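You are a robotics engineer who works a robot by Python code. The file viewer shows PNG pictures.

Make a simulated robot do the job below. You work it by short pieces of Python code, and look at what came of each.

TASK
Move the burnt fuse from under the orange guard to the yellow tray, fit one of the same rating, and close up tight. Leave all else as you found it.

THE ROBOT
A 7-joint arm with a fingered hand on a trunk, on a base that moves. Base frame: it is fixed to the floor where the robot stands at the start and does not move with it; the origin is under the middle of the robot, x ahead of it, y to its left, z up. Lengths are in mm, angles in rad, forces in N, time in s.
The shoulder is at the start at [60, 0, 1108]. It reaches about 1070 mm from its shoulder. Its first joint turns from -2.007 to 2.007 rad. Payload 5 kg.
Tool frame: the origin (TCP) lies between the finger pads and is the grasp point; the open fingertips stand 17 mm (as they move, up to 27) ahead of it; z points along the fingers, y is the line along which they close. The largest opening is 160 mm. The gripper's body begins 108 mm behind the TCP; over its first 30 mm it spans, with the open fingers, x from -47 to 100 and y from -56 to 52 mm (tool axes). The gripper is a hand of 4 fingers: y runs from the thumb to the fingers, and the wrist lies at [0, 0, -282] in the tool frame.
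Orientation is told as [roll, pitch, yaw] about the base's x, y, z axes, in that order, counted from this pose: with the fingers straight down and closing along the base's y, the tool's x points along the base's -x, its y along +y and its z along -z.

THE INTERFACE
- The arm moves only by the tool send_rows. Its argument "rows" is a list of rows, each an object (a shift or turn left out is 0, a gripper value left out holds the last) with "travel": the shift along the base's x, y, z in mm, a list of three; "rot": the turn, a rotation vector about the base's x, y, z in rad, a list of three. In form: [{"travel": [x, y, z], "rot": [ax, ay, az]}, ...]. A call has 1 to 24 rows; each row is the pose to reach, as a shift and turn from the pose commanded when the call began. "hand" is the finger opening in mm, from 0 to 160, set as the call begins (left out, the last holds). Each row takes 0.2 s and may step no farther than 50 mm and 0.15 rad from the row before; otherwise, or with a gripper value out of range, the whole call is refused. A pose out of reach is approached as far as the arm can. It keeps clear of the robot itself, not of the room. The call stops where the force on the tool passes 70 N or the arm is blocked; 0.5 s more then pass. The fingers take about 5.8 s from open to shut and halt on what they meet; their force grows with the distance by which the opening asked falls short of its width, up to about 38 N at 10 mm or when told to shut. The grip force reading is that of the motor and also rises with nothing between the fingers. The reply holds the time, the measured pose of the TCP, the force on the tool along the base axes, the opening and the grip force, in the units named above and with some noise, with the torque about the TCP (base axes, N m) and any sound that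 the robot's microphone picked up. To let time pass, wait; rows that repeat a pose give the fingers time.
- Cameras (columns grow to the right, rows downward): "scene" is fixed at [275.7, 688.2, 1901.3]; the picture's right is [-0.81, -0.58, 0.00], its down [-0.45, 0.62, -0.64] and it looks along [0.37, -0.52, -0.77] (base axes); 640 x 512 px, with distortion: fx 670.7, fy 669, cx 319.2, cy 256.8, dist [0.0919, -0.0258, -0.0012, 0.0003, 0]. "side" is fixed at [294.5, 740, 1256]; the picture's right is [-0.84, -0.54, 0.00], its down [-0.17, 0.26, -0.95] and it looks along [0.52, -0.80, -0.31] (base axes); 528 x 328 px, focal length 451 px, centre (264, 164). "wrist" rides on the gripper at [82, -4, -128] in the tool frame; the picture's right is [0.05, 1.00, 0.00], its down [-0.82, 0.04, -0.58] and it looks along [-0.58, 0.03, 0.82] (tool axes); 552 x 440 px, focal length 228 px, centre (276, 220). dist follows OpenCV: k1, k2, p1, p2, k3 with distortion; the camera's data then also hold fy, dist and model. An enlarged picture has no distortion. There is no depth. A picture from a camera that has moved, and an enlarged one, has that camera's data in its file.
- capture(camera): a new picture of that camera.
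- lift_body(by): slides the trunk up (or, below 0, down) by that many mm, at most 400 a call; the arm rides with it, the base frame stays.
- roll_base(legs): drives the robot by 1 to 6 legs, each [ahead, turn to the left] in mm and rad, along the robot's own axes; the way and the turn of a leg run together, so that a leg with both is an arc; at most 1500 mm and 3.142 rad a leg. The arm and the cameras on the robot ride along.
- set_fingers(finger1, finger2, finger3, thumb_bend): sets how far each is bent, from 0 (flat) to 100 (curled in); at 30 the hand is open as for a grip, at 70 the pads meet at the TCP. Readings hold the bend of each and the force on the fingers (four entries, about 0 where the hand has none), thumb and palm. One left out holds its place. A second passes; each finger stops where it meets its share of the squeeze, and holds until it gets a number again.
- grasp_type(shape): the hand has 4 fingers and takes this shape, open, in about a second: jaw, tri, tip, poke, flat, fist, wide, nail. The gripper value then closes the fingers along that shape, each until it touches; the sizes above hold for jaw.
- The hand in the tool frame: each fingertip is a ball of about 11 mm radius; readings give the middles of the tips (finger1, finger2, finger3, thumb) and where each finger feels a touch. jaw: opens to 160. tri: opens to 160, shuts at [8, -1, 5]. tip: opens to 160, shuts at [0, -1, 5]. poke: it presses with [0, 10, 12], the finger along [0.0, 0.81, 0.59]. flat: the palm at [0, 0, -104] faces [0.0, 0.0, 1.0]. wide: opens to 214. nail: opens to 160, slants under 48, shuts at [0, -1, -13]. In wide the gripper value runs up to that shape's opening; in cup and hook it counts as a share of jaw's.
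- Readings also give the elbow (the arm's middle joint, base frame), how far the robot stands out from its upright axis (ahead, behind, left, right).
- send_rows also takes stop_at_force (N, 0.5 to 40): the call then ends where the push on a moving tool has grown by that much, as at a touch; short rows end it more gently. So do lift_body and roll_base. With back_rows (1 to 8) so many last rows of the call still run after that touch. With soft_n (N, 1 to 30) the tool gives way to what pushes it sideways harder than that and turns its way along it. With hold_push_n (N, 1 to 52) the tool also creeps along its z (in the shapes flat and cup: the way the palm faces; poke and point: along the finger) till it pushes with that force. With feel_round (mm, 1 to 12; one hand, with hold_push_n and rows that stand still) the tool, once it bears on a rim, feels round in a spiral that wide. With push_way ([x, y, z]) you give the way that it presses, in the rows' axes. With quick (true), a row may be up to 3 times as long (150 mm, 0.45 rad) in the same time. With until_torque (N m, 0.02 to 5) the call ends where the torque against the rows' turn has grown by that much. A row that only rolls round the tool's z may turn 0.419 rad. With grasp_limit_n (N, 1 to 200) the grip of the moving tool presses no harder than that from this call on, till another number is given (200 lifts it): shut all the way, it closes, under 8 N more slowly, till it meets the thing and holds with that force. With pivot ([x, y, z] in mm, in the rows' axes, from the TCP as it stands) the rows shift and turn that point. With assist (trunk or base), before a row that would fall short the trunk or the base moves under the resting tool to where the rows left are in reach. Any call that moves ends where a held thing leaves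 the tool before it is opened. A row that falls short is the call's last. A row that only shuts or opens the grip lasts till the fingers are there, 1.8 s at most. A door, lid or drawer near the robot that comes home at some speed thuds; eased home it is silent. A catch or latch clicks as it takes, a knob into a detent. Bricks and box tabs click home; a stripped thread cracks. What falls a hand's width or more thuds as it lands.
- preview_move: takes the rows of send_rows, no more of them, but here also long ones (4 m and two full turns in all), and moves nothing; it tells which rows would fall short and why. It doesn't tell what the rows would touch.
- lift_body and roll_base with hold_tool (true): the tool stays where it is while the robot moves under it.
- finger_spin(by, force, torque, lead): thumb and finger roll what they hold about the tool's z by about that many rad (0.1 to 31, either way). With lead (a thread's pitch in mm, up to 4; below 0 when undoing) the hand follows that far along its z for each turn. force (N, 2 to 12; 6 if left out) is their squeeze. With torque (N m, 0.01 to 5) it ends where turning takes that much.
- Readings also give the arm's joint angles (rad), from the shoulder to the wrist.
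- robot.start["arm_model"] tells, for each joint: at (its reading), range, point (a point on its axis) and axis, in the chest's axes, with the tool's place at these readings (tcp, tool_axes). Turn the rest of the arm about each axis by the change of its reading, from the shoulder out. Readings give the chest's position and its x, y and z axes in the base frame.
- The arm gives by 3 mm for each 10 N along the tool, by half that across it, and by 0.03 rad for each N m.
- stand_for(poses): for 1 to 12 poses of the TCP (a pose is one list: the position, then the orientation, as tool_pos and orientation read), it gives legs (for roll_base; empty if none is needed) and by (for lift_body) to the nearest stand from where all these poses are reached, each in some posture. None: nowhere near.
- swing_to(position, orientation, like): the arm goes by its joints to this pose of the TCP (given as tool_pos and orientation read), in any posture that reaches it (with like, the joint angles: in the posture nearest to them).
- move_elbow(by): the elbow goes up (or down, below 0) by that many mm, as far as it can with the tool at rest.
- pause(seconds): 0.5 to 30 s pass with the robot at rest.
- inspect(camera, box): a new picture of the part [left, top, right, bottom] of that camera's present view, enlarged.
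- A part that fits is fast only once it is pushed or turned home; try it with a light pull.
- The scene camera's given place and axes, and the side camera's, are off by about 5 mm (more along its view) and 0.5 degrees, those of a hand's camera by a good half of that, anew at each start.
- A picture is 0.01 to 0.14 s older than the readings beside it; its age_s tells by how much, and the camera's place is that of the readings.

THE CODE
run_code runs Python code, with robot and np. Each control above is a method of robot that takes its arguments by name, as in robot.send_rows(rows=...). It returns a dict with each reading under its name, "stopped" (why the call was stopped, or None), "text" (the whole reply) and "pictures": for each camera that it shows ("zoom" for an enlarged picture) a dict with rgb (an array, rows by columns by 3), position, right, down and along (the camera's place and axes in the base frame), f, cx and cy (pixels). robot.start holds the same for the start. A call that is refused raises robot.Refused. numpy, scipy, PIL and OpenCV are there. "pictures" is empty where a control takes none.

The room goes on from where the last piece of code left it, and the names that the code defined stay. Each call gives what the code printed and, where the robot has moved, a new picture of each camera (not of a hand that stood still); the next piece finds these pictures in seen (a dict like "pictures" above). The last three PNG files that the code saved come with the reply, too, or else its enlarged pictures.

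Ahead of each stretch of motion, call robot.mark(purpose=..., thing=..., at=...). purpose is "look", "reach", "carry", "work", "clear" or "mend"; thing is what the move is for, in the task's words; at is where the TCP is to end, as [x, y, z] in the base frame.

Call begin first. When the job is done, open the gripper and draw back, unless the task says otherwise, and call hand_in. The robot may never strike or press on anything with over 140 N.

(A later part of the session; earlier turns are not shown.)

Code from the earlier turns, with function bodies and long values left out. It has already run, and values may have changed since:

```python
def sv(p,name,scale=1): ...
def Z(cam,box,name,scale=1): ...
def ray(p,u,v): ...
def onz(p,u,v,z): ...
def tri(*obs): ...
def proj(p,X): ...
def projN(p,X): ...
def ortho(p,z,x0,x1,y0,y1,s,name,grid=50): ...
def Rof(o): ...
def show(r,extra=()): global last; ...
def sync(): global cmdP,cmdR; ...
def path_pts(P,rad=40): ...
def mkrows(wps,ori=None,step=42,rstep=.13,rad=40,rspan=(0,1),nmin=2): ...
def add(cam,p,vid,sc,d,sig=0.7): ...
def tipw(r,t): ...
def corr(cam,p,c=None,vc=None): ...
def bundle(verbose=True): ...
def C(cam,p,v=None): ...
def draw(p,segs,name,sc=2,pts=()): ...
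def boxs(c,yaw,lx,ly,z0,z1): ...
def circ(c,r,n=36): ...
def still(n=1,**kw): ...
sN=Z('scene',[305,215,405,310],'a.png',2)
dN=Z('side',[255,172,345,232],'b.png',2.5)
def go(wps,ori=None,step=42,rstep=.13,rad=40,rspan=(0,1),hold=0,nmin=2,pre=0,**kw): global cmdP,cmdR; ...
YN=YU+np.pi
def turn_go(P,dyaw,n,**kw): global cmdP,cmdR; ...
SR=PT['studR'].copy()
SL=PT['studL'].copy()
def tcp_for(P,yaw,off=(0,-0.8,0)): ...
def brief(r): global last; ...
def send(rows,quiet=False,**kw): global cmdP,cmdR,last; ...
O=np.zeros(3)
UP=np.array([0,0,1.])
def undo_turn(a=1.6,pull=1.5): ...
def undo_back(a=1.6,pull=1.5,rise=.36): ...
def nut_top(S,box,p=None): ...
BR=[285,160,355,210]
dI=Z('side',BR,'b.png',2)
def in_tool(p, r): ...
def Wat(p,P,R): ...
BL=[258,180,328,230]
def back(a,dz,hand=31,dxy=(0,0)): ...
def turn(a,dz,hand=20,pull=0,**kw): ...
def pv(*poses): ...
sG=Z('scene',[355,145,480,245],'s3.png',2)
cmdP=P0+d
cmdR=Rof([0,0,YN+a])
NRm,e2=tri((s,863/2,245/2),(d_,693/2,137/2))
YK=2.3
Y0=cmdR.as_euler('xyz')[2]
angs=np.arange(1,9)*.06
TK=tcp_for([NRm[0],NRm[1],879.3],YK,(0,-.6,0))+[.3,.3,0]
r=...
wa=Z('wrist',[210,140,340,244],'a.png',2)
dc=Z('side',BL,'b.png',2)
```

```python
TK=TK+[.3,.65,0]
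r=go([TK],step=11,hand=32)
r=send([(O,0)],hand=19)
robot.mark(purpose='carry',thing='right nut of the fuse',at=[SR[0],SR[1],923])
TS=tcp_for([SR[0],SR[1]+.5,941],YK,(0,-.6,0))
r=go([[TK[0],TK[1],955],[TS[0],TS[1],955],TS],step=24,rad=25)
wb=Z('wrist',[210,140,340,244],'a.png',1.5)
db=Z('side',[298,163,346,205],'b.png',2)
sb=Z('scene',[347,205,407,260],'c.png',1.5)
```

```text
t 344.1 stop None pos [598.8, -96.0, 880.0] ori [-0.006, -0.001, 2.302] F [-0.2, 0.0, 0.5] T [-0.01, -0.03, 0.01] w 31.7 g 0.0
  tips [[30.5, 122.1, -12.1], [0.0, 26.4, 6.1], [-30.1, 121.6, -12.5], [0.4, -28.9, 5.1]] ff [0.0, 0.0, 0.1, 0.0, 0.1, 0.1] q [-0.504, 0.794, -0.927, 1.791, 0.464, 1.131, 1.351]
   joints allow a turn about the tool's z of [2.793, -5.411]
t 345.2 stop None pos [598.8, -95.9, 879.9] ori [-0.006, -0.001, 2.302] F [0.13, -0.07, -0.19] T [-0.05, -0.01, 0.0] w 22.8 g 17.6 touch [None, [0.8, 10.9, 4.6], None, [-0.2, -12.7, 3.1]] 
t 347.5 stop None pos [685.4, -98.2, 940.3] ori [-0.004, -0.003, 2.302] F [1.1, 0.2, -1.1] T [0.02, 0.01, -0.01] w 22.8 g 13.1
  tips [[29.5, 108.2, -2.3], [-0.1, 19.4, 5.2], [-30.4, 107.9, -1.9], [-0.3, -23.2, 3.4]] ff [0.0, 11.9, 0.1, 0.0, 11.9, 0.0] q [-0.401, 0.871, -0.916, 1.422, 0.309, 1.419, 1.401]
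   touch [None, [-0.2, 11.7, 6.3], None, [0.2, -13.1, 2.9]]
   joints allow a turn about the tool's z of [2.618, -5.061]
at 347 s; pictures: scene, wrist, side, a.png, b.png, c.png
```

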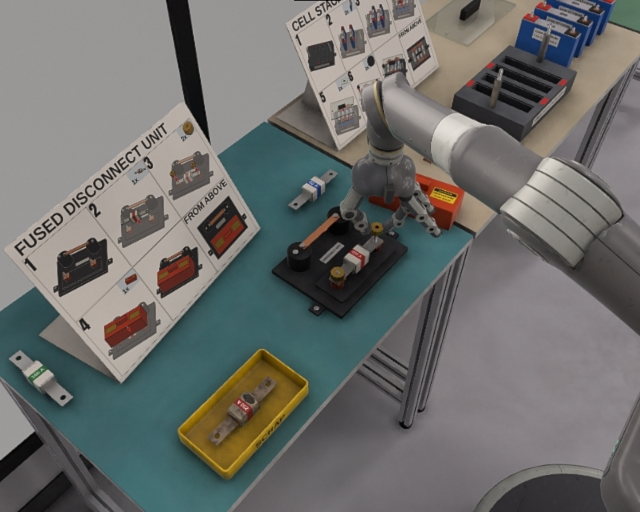

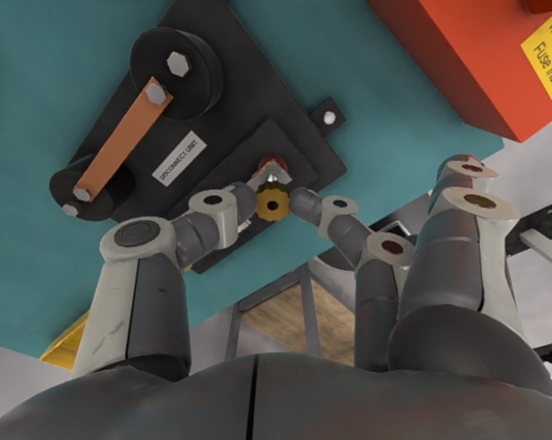

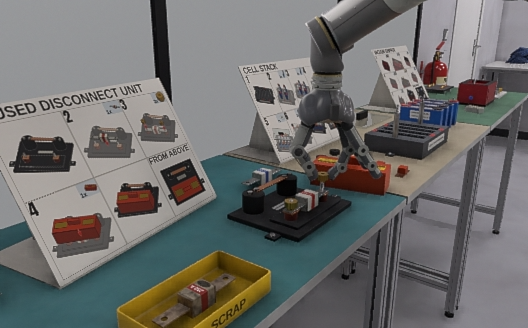

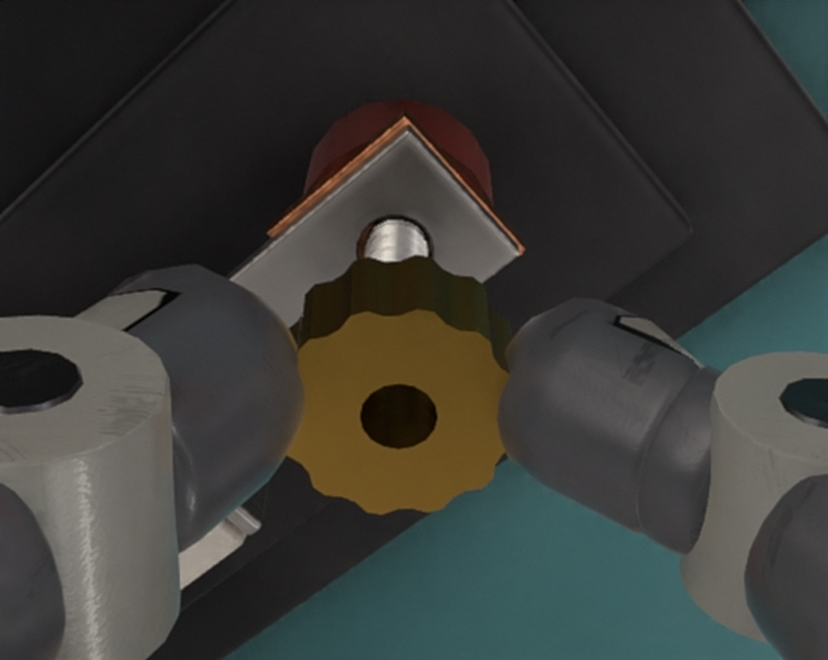

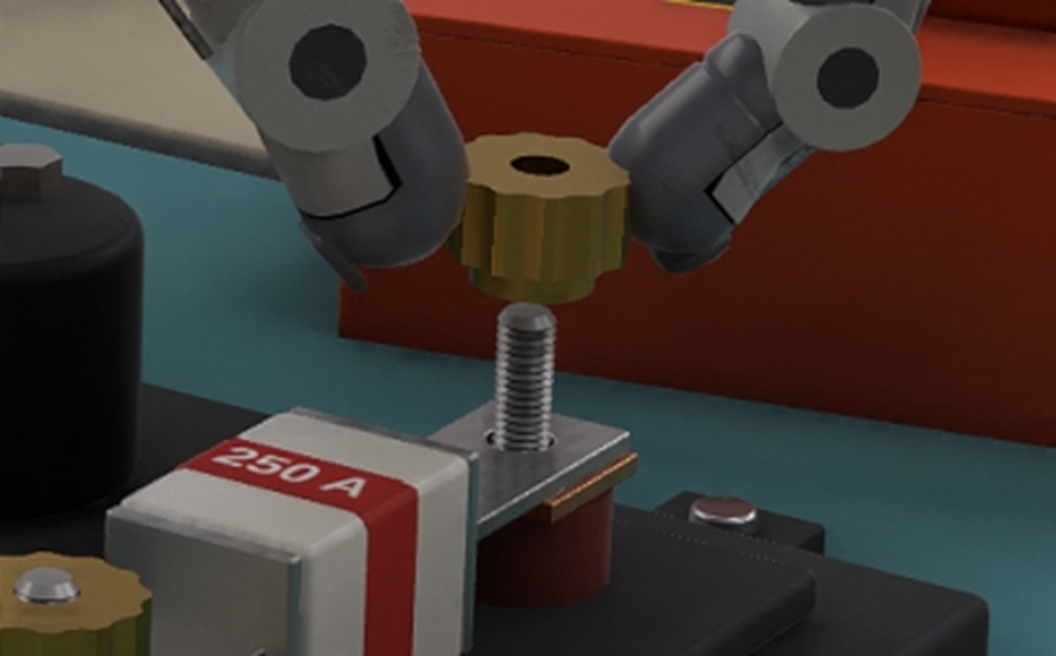

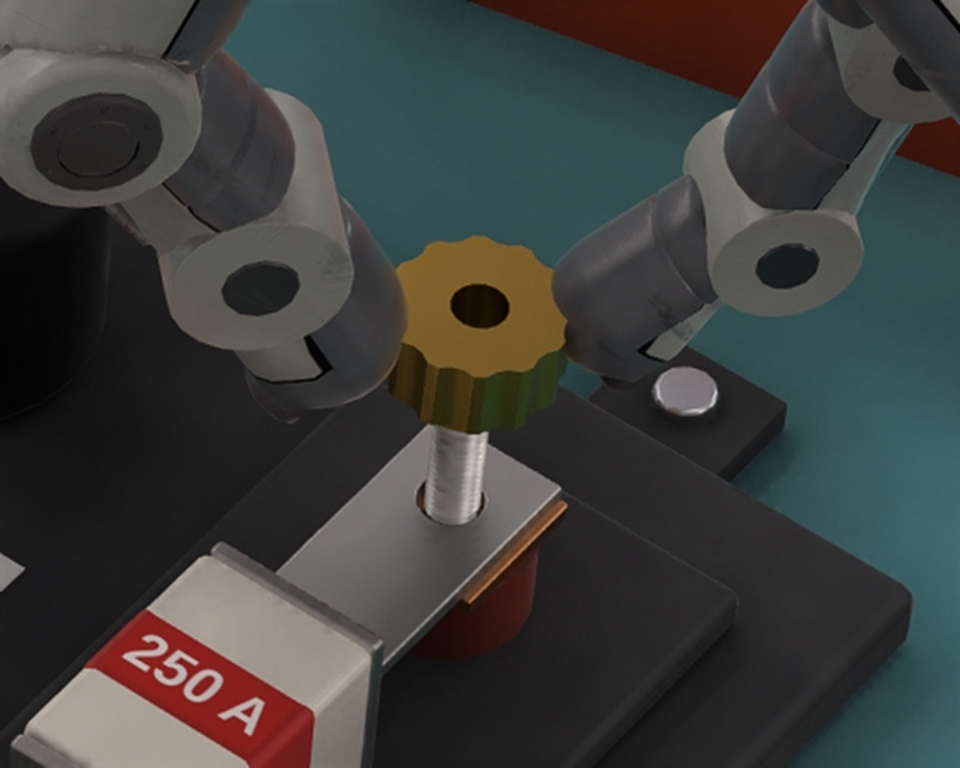

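```python
n_,e=tri((C('scene',sb),480/1.5,306/1.5),(C('side',db),540/2,165/2));print(n_,e,n_-SR)
sr_,e=tri((C('scene',sN),862/2,209/2),(C('side',dN),959/2.5,149/2.5));print(sr_,n_-sr_)
dd=np.r_[(sr_-n_)[:2]*.85,0];assert np.linalg.norm(dd)<2.2
P0=cmdP.copy()
r=send([(dd+[0,0,-z],0) for z in (1.5,3.5,5.5,8,11,14,16,17.5,19,20.3)],stop_at_force=4.5)
dc=Z('side',BR,'b.png',2);h=nut_top(SR,BR,dc);print(h,cmdP)
if r['stopped']: cmdP=np.r_[(P0+dd)[:2],r['tool_pos'][2]];cmdR=Rof([0,0,YK])
if h<922.3:
    robot.mark(purpose='work',thing='right nut of the fuse',at=[SR[0],SR[1],919])
    r=send([(UP*-.3*k/4,-1.6*k/4) for k in range(1,5)]);totR=1.6
    r=brief(back(1.6,922.5-cmdP[2],dxy=np.array([684.9,-96.8])-cmdP[:2]));h=nut_top(SR,BR);print(h,cmdP);h0=h
wc=Z('wrist',[210,140,340,244],'a.png',1.5)
```

```text
[684.6 -98.1 940. ] [0.1, 0.1] [-0.444 -0.821 21.371]
[685.2 -97.  918.8] [-0.6 -1.1 21.2]
t 349.6 stop None pos [685.2, -97.4, 923.2] ori [-0.004, -0.001, 2.302] F [-0.8, -0.2, 2.1] T [0.0, 0.04, 0.0] w 22.8 g 13.1 touch [None, [-0.3, 11.4, 6.7], None, [0.0, -12.9, 3.2]] 
921.935294117668 [685.107 -96.243 920.7  ]
t 350.8 stop None pos [683.8, -97.0, 923.8] ori [0.0, -0.002, 0.697] F [-4.2, 0.1, 3.3] T [0.04, 0.07, 0.0] w 23.0 g 15.1 touch [None, [0.1, 13.5, 6.1], None, [0.1, -13.4, 3.0]] 
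t 353.8 stop None pos [685.9, -98.3, 922.0] ori [-0.003, -0.004, 2.306] F [0.0, 0.0, 0.8] T [-0.02, -0.01, 0.01] w 31.9 g 0.1 touch None 
921.5970588235507 [684.9 -96.8 922.5]
at 354 s; pictures: scene, wrist, side, b.png, a.png
```

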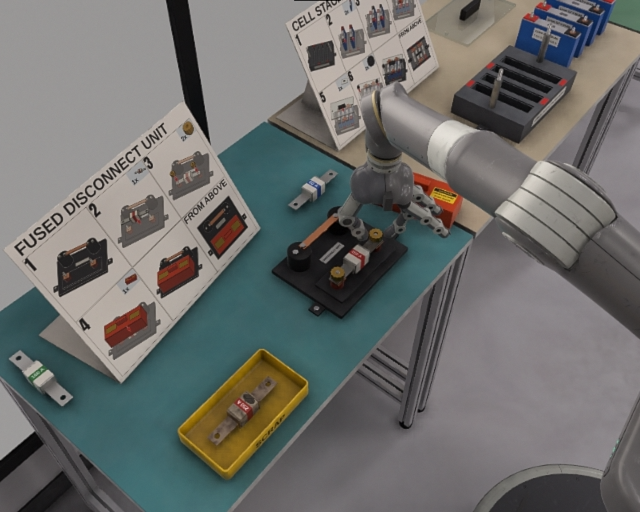

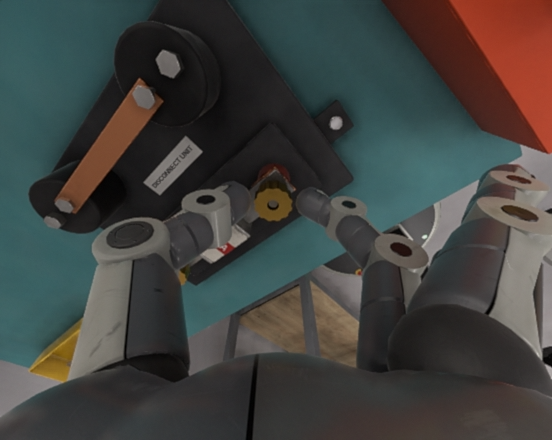

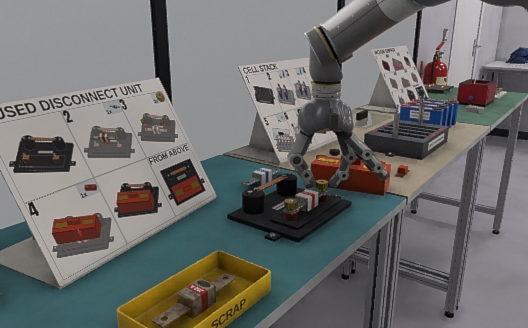

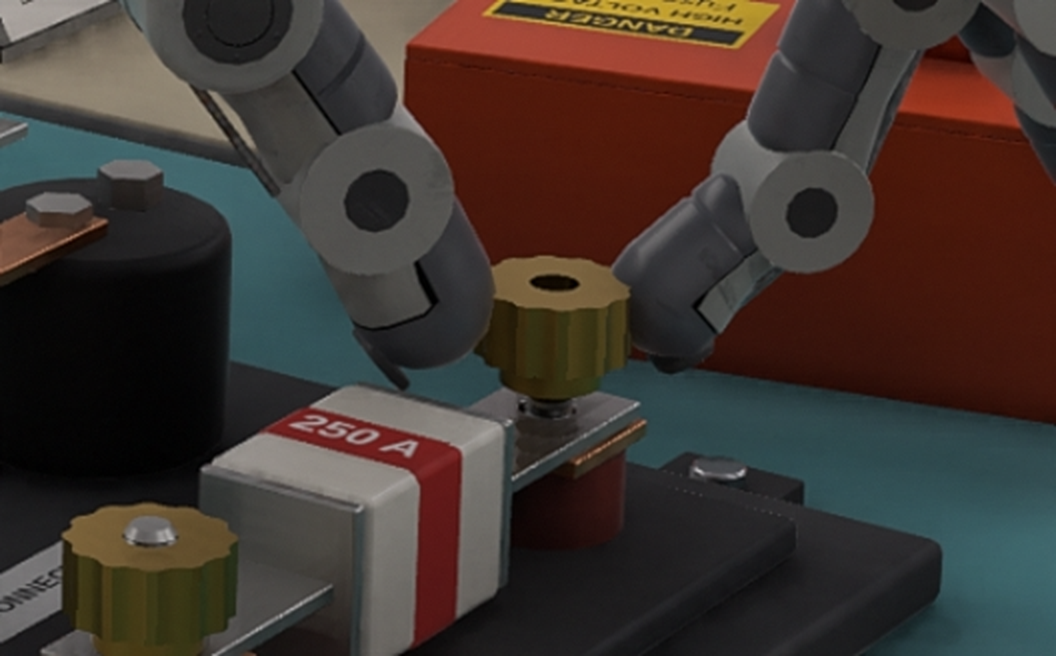

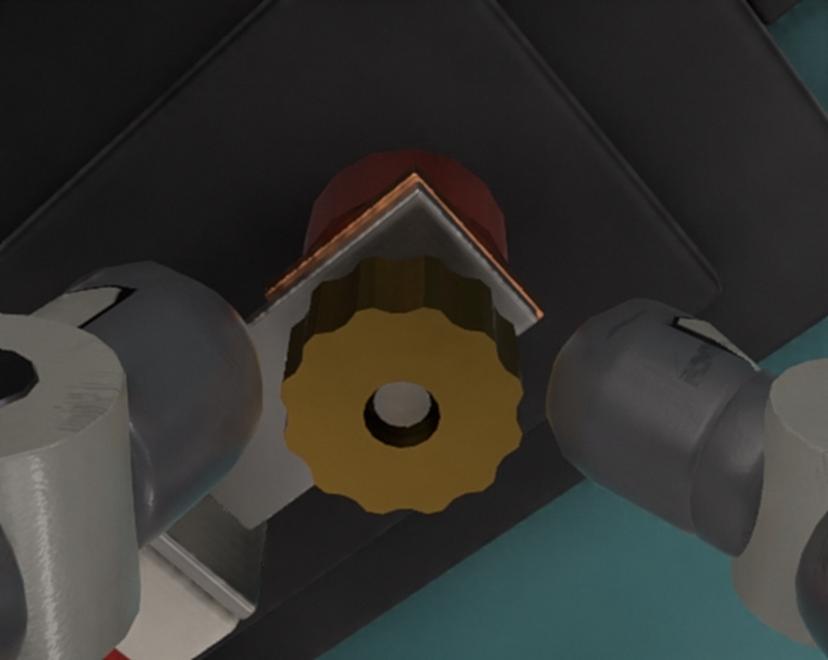

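```python
for i in range(15):
    r=turn(-1.6,-.32);totR+=1.6
    if r['stopped'] or r.get('heard') or abs(r['ft_torque'][2])>.12: break
    back(1.6,.08,dxy=(-.3,0) if i==0 else (0,0));h=nut_top(SR,BR);dh=h-h0;h0=h;print('   ',round(totR,1),round(h,2),round(dh,2))
    if h<917.25 or not -.45<dh<-.2: break
dc=Z('side',BR,'b.png',2)
wc=Z('wrist',[210,140,340,244],'a.png',1.5);print(cmdP)
```

```text
t 355.6 stop None pos [683.9, -97.9, 922.2] ori [-0.002, -0.001, 0.691] F [-4.4, 0.9, -0.7] T [0.03, 0.05, 0.06] w 22.6 g 11.5 touch [None, [-0.4, 13.1, 6.5], None, [0.4, -12.3, 2.6]] 
    3.2 921.3 -0.3
t 359.6 stop None pos [683.8, -96.9, 923.6] ori [0.002, -0.002, 0.692] F [-3.2, 1.2, 1.0] T [0.06, 0.0, 0.0] w 21.9 g 8.4 touch [None, [-0.1, 13.3, 6.6], None, [-0.3, -12.0, 4.1]] 
    4.8 920.95 -0.35
t 363.6 stop None pos [684.7, -97.2, 921.1] ori [0.0, -0.004, 0.696] F [-2.8, 1.7, 0.2] T [0.02, 0.03, 0.03] w 21.7 g 8.3 touch [None, [0.6, 13.6, 5.8], None, [0.7, -12.3, 3.1]] 
    6.4 920.63 -0.32
t 367.6 stop None pos [683.7, -96.5, 920.9] ori [-0.002, -0.001, 0.693] F [-3.1, 1.0, 0.1] T [0.04, 0.04, 0.02] w 21.9 g 8.7 touch [None, [-0.2, 12.1, 5.8], None, [-0.4, -11.7, 4.4]] 
    8.0 920.33 -0.3
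t 371.4 stop None pos [684.3, -97.2, 921.0] ori [-0.004, -0.002, 0.688] F [-2.9, 1.5, -0.2] T [0.02, 0.06, 0.0] w 23.6 g 15.0 touch [None, [0.2, 12.2, 5.5], None, [0.0, -13.5, 3.5]] 
    9.6 920.05 -0.29
t 375.6 stop None pos [684.7, -96.6, 921.1] ori [-0.001, -0.001, 0.695] F [-3.5, 1.4, 0.0] T [0.08, 0.08, 0.06] w 22.3 g 9.4 touch [None, [-0.5, 13.0, 5.4], None, [0.1, -11.6, 4.0]] 
    11.2 919.74 -0.31
t 379.4 stop None pos [684.7, -97.5, 921.8] ori [0.005, 0.002, 0.694] F [-2.5, 1.3, 0.4] T [0.06, 0.04, 0.05] w 22.7 g 11.7 touch [None, [0.3, 12.7, 6.1], None, [-0.1, -11.6, 3.0]] 
    12.8 919.41 -0.33
t 383.6 stop None pos [684.1, -97.1, 921.1] ori [-0.002, 0.0, 0.691] F [-2.7, 0.8, 0.7] T [0.04, 0.01, 0.04] w 22.6 g 10.2 touch [None, [0.2, 13.0, 6.0], None, [0.4, -13.1, 3.0]] 
    14.4 919.09 -0.31
t 387.4 stop None pos [684.3, -96.8, 919.9] ori [0.0, -0.002, 0.693] F [-2.7, 1.9, 0.0] T [0.01, 0.02, 0.06] w 23.4 g 12.6 touch [None, [0.8, 12.7, 5.0], None, [-0.5, -12.2, 3.5]] 
    16.0 918.79 -0.3
t 391.1 stop None pos [684.8, -96.7, 920.3] ori [0.002, -0.004, 0.694] F [-3.9, 1.5, 1.1] T [0.03, 0.02, 0.03] w 23.5 g 15.6 touch [None, [0.9, 13.2, 4.5], None, [0.0, -11.2, 2.5]] 
    17.6 918.49 -0.29
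t 394.9 stop None pos [684.3, -97.7, 920.3] ori [0.001, -0.006, 0.698] F [-1.1, 0.2, 0.9] T [0.04, -0.01, 0.04] w 22.2 g 9.0 touch [None, [0.3, 13.0, 6.1], None, [0.1, -12.8, 3.8]] 
    19.2 918.16 -0.34
t 398.9 stop None pos [683.4, -96.7, 920.8] ori [0.001, -0.004, 0.69] F [-2.0, 1.2, 1.2] T [0.06, 0.03, 0.01] w 21.8 g 7.6 touch [None, [0.0, 13.2, 5.8], None, [0.5, -13.0, 4.5]] 
    20.8 917.84 -0.32
t 402.8 stop None pos [685.0, -98.6, 921.3] ori [-0.002, -0.003, 0.695] F [-0.1, -0.7, -0.8] T [0.0, 0.04, 0.01] w 21.9 g 0.0 touch [None, [-2.3, 13.6, 7.8], None, [-0.5, -12.6, 4.3]] 
    22.4 917.66 -0.17
[684.6  -96.8  919.38]
at 404 s; pictures: scene, wrist, side, b.png, a.png
```

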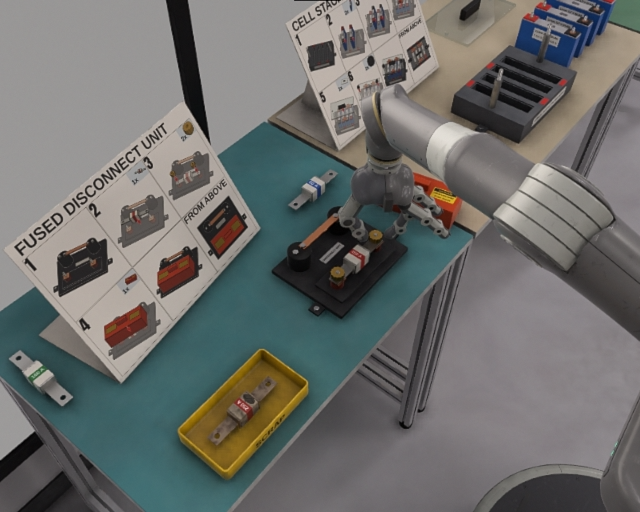

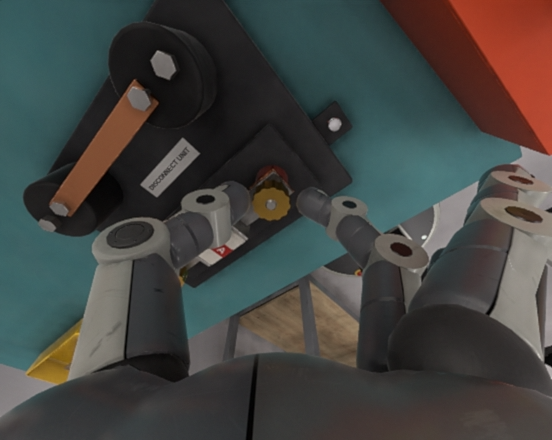

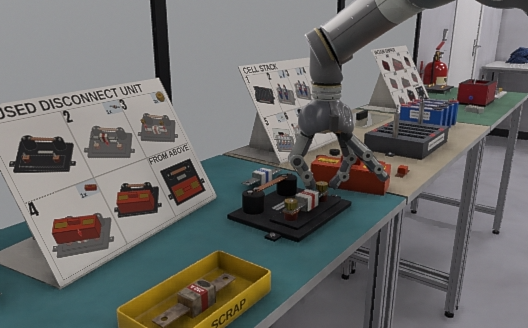

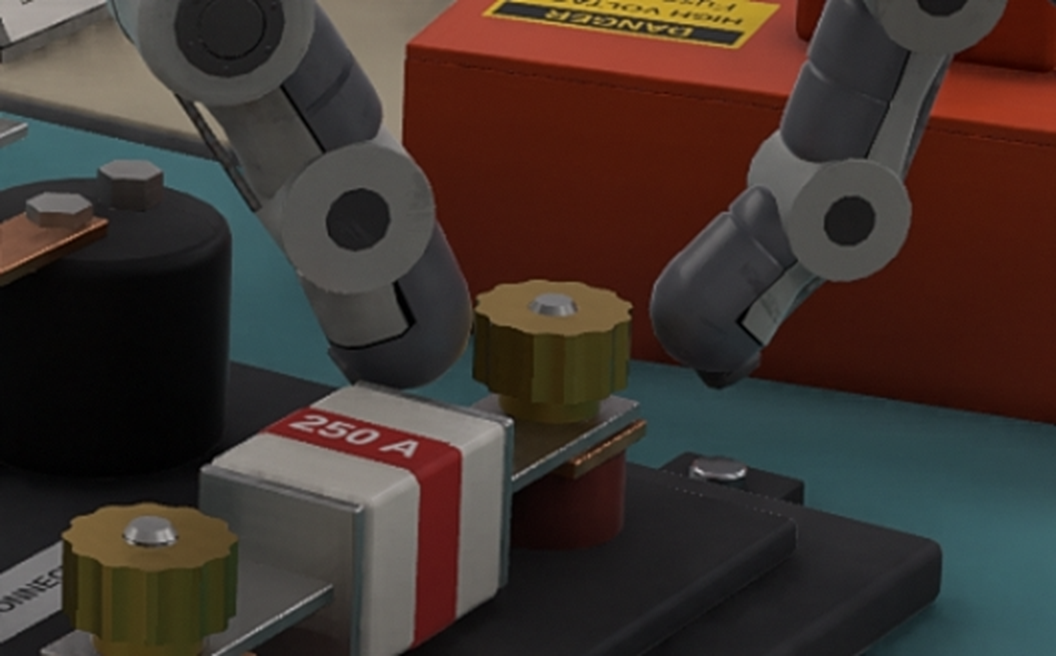

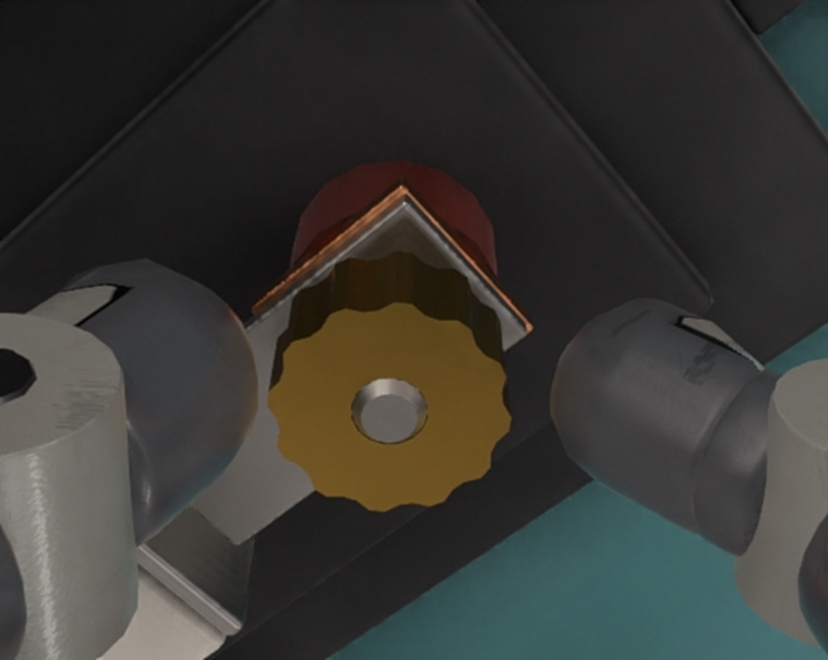

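```python
for i in range(2):
    r=turn(-1.6,-.8,hand=16,until_torque=.25)
    if r['stopped'] or r.get('heard') or abs(r['ft_torque'][2])>.15: break
    back(1.6,.55);h=nut_top(SR,BR);dh=h-h0;h0=h;print('   ',round(h,2),round(dh,2))
dc=Z('side',BR,'b.png',2)
wc=Z('wrist',[210,140,340,244],'a.png',1.5);print(cmdP)
```

```text
t 406.4 stop None pos [683.7, -96.9, 918.5] ori [0.002, 0.0, 0.691] F [-4.0, 2.8, -0.1] T [0.06, 0.03, 0.04] w 22.6 g 25.6 touch [None, [-1.6, 12.9, 4.8], None, [-0.4, -12.4, 2.6]] 
    917.31 -0.35
t 410.6 stop None pos [683.5, -96.9, 919.3] ori [0.003, 0.001, 0.695] F [-3.1, 1.8, -0.6] T [0.08, 0.04, 0.04] w 22.7 g 26.5 touch [None, [0.6, 11.7, 4.8], None, [0.9, -13.3, 3.4]] 
    916.96 -0.35
[684.6  -96.8  918.88]
at 413 s; pictures: scene, wrist, side, b.png, a.png
```

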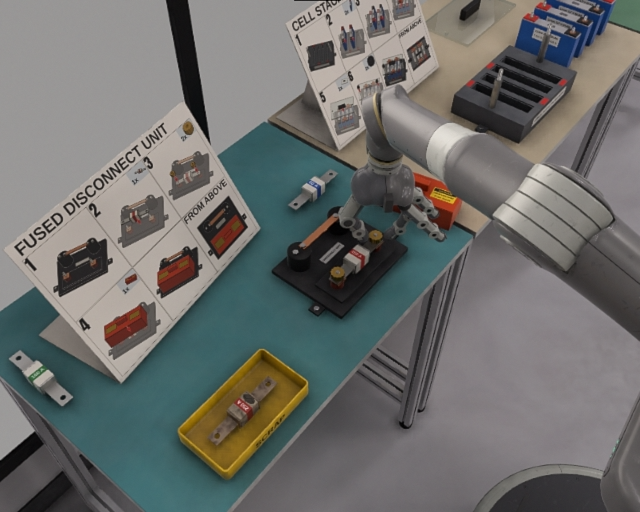

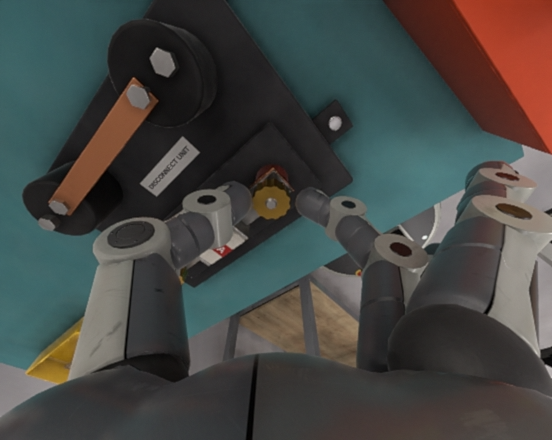

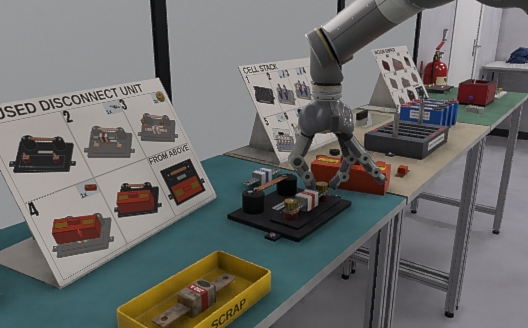

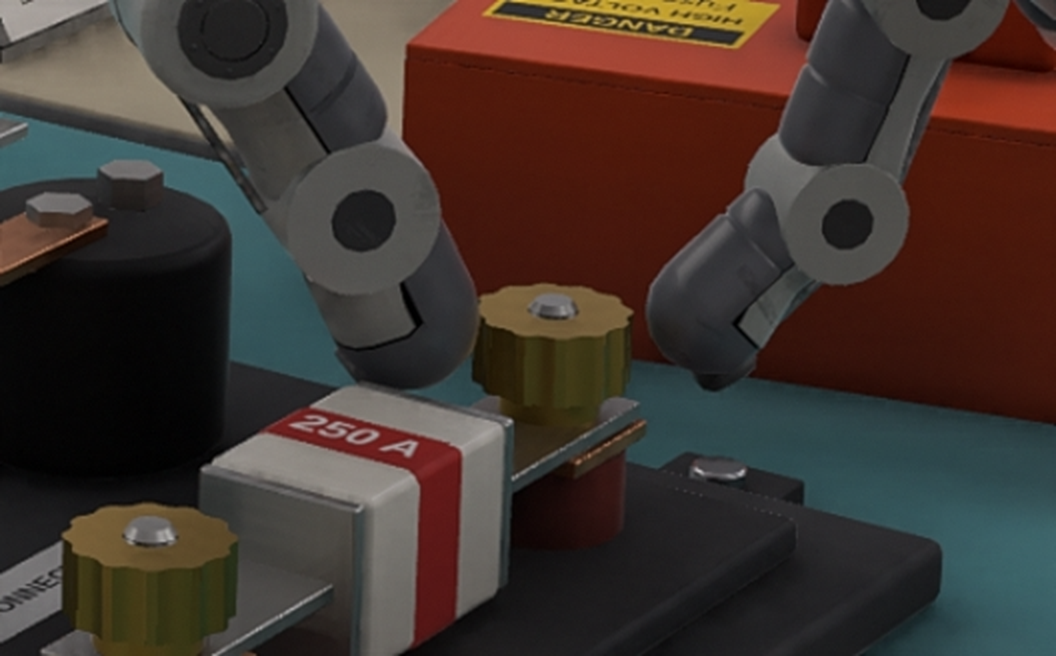

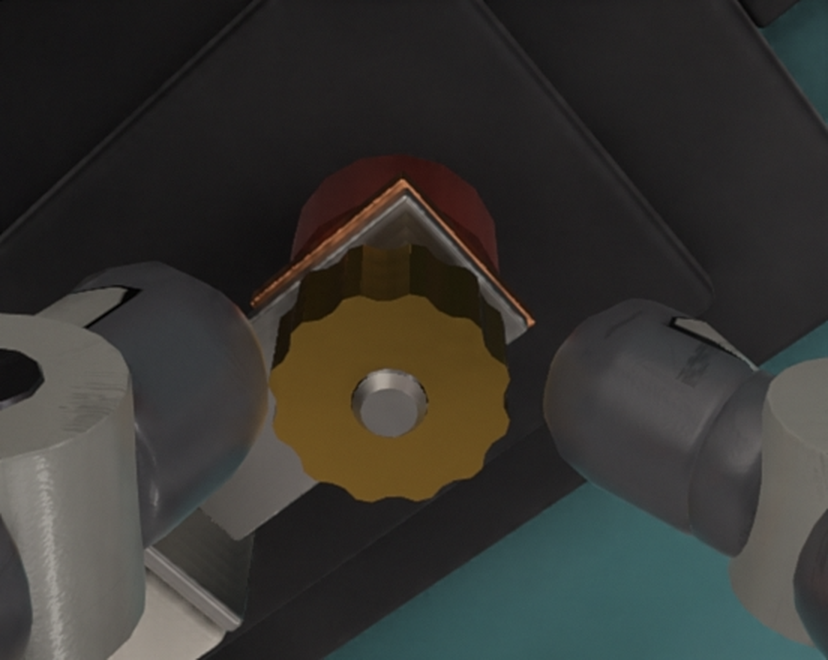

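```python
Y0=cmdR.as_euler('xyz')[2];P0=cmdP.copy()
D=np.array([0,.3,-.7])
angs=[.25,.5,.72,.9,1.04,1.15,1.24,1.32,1.39,1.46,1.53,1.6]
r=send([(D,0),(D,0),(D,0)]+[(D+UP*-.3*a,-a) for a in angs],hand=14,until_torque=.23)
print(Y0-r['orientation'][2],r['finger forces'])
wc=Z('wrist',[210,140,340,244],'a.png',1.5)
```

```text
t 417.6 stop stopped in row 15: the torque grew by the amount asked; the commanded pose is now the measured one pos [684.7, -97.1, 917.6] ori [0.003, 0.0, 0.746] F [-0.9, 0.9, -1.1] T [0.06, 0.03, 0.2] w 21.9 g 30.5 touch [None, [-1.0, 13.7, 5.9], None, [1.9, -12.9, 2.8]] 
1.5540000000000007 [0.0, 29.6, 0.0, 0.0, 28.5, 0.1]
at 418 s; pictures: scene, wrist, side, a.png
```

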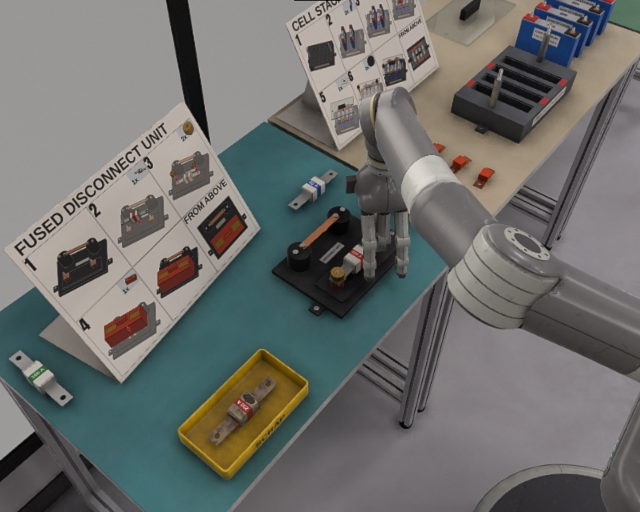

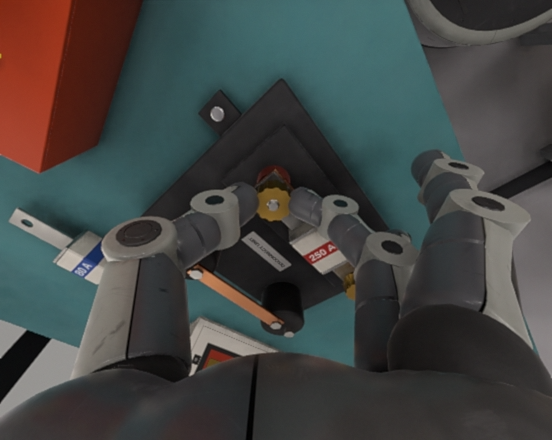

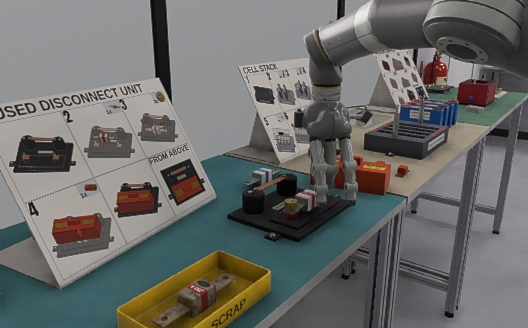

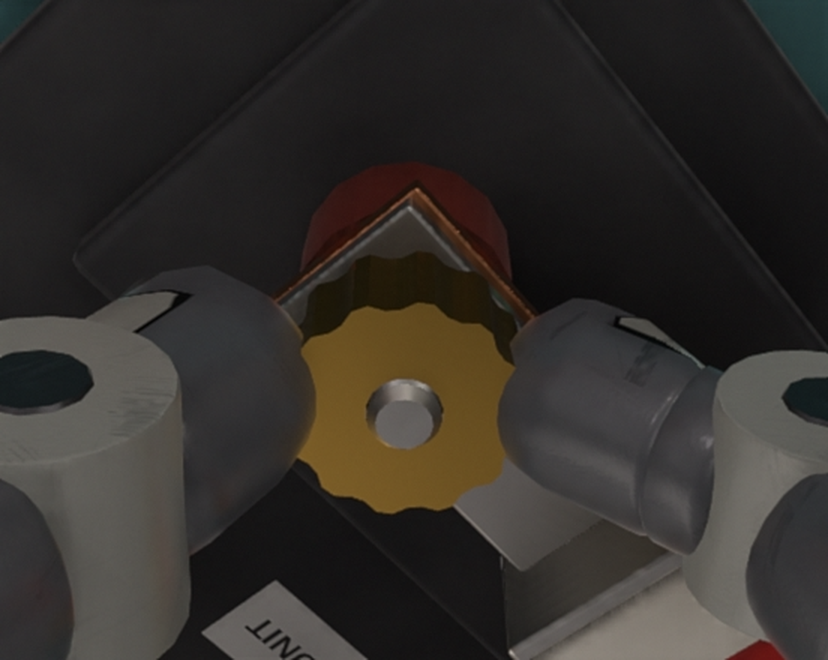

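```python
r=send([(O,-.04),(O,-.08),(O,-.11)],until_torque=.12)
wc=Z('wrist',[210,140,340,244],'a.png',1.5)
g=C('scene',sG);zt=916.6
cs=np.array([onz(g,u/2,v/2,zt) for u,v in((302,177),(159,396),(1001,691),(1124,455))]);print(cs)
GP=cs.mean(0);ax=(cs[0]+cs[1]-cs[2]-cs[3])/2;GPY=np.arctan2(ax[1],ax[0]);print(GP,GPY,np.linalg.norm(ax),np.linalg.norm(cs[0]-cs[1]))
print(tri((g,159/2,396/2),(C('side',dI),405/2,46/2)))
y0=cmdR.as_euler('xyz')[2]
pv([685,-97,985,y0],[GP[0],GP[1],985,np.pi+GPY],[GP[0],GP[1],935,np.pi+GPY],[GP[0],GP[1],1020,np.pi+GPY],[689,-37,1020,YN],[689,-37,945,YN])
```

```text
t 418.4 stop None pos [684.7, -97.0, 917.6] ori [0.0, -0.001, 0.633] F [-1.8, -0.3, -0.1] T [0.03, 0.08, 0.34] w 21.9 g 30.2 touch [None, [-0.9, 13.7, 5.0], None, [1.7, -13.0, 3.2]] 
[[ 782.1   -286.342  916.6  ]
 [ 771.113 -212.761  916.6  ]
 [ 591.269 -239.311  916.6  ]
 [ 602.165 -312.932  916.6  ]]
[ 686.662 -262.837  916.6  ] 0.1466412163435108 181.8415348843461 74.39668688274574
(array([ 771.5, -213. ,  916.2]), [0.2, 0.2])
every row is in reach
fingertips at the last pose, as now bent (base frame): [[592.0, -59.0, 942.0], [669.0, -35.0, 941.0], [597.0, 1.0, 941.0], [710.0, -38.0, 943.0]]
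at 418 s; pictures: scene, wrist, side, a.png
```

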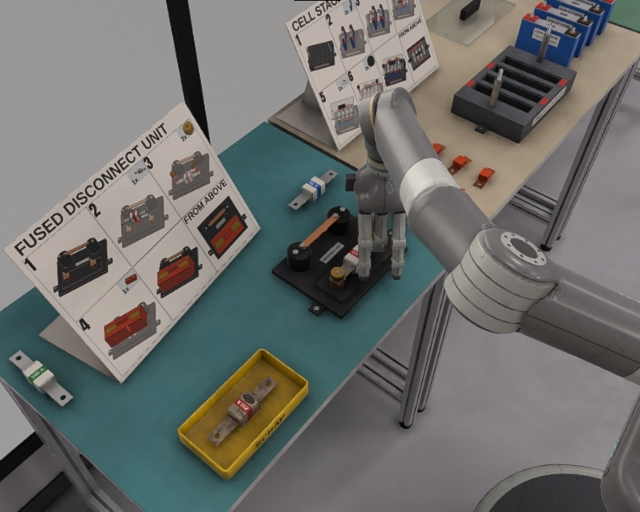

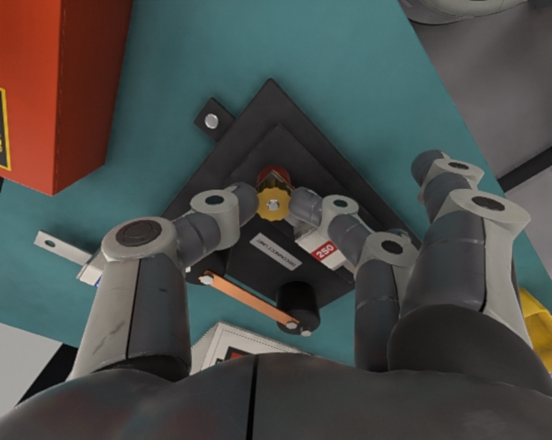

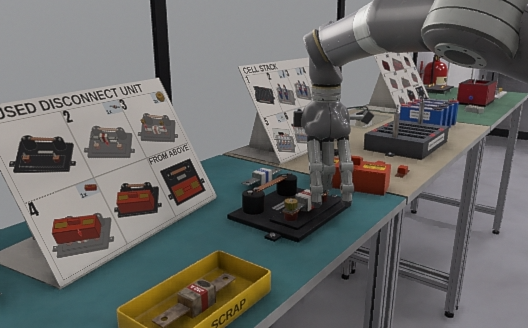

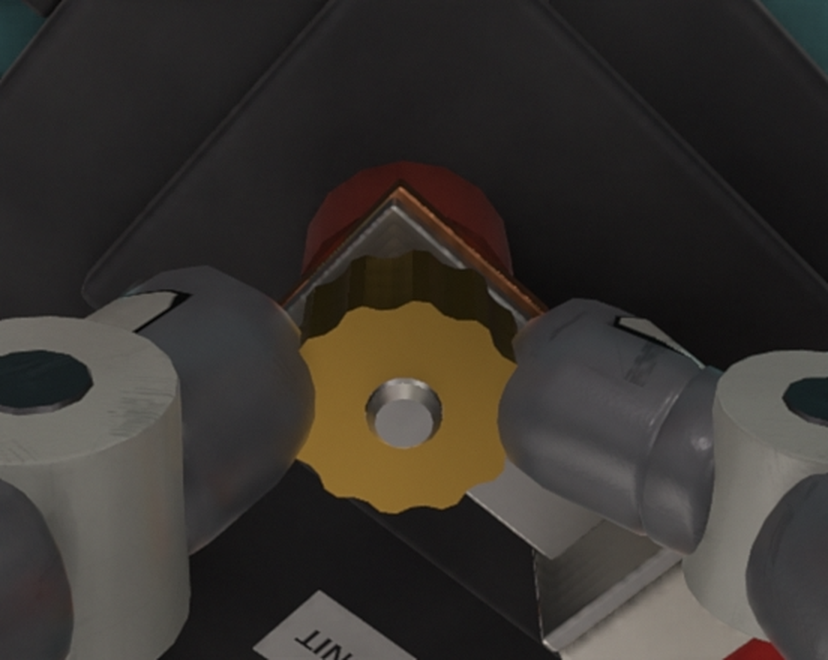

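```python
cmdP=np.array([684.6,-97.0,917.7]);cmdR=Rof([0,0,.635])
robot.mark(purpose='clear',thing='right nut of the fuse',at=[685,-108,980])
r=go([[cmdP[0],cmdP[1],960],[685,-108,980]],pre=1,hand=33,step=22,rad=15)
YG=np.pi+GPY
TG=tcp_for([GP[0],GP[1],934.6],YG,(0,-.3,0));print(TG)
robot.mark(purpose='reach',thing='orange guard',at=TG.tolist())
show(robot.grasp_type(shape='jaw'))
r=go([[TG[0],TG[1],980],[TG[0],TG[1],965]],[0,0,YG],hand=36,nmin=22,rstep=.149,rad=15,rspan=(0,.96))
wg=Z('wrist',[110,0,450,272],'a.png',2.5)
dg=Z('side',[265,172,355,232],'b.png',2.5)
sg=Z('scene',[305,215,405,310],'c.png',2)
print(nut_top(SL,BL),nut_top(SR,BR))
```

```text
t 420.8 stop None pos [684.4, -109.7, 981.2] ori [0.0, 0.003, 0.624] F [-0.2, -0.6, -0.1] T [0.0, 0.01, 0.04] w 34.5 g 0.2
  tips [[29.7, 124.6, -15.3], [0.5, 27.0, 6.3], [-30.4, 124.0, -14.6], [0.3, -28.8, 3.8]] ff [0.0, 0.1, 0.1, 0.1, 0.1, 0.1] q [-0.522, 1.066, -1.328, 1.375, 0.483, 1.752, 2.789]
   joints allow a turn about the tool's z of [1.047, -6.283]
[ 686.706 -263.133  934.6  ]
t 421.7 stop None pos [684.4, -109.7, 981.1] ori [0.0, 0.003, 0.623] F [0.4, 0.5, -0.2] T [0.01, 0.02, 0.01] w 159.2 g 0.1
  tips [[30.4, 93.0, 7.0], [-0.4, 90.2, 7.1], [-30.1, 90.9, 6.2], [-0.1, -88.0, 6.0]] ff [0.0, 0.0, 0.0, 0.0, 0.0, 0.0] q [-0.524, 1.066, -1.328, 1.375, 0.483, 1.752, 2.791]
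t 426.6 stop None pos [688.2, -263.2, 965.7] ori [0.003, -0.002, -3.005] F [0.0, 0.2, -1.1] T [0.03, -0.01, 0.01] w 37.1 g 0.0
  tips [[29.8, 28.0, 6.7], [0.1, 27.7, 5.7], [-30.7, 28.7, 7.0], [0.3, -30.2, 3.9]] ff [0.1, 0.0, 0.0, 0.0, 0.1, 0.0] q [0.079, 0.848, -0.583, 1.171, 0.023, 1.478, 0.365]
   joints allow a turn about the tool's z of [3.665, -3.84]
916.811764705908 916.832352941202
at 427 s; pictures: scene, wrist, side, a.png, b.png, c.png
```

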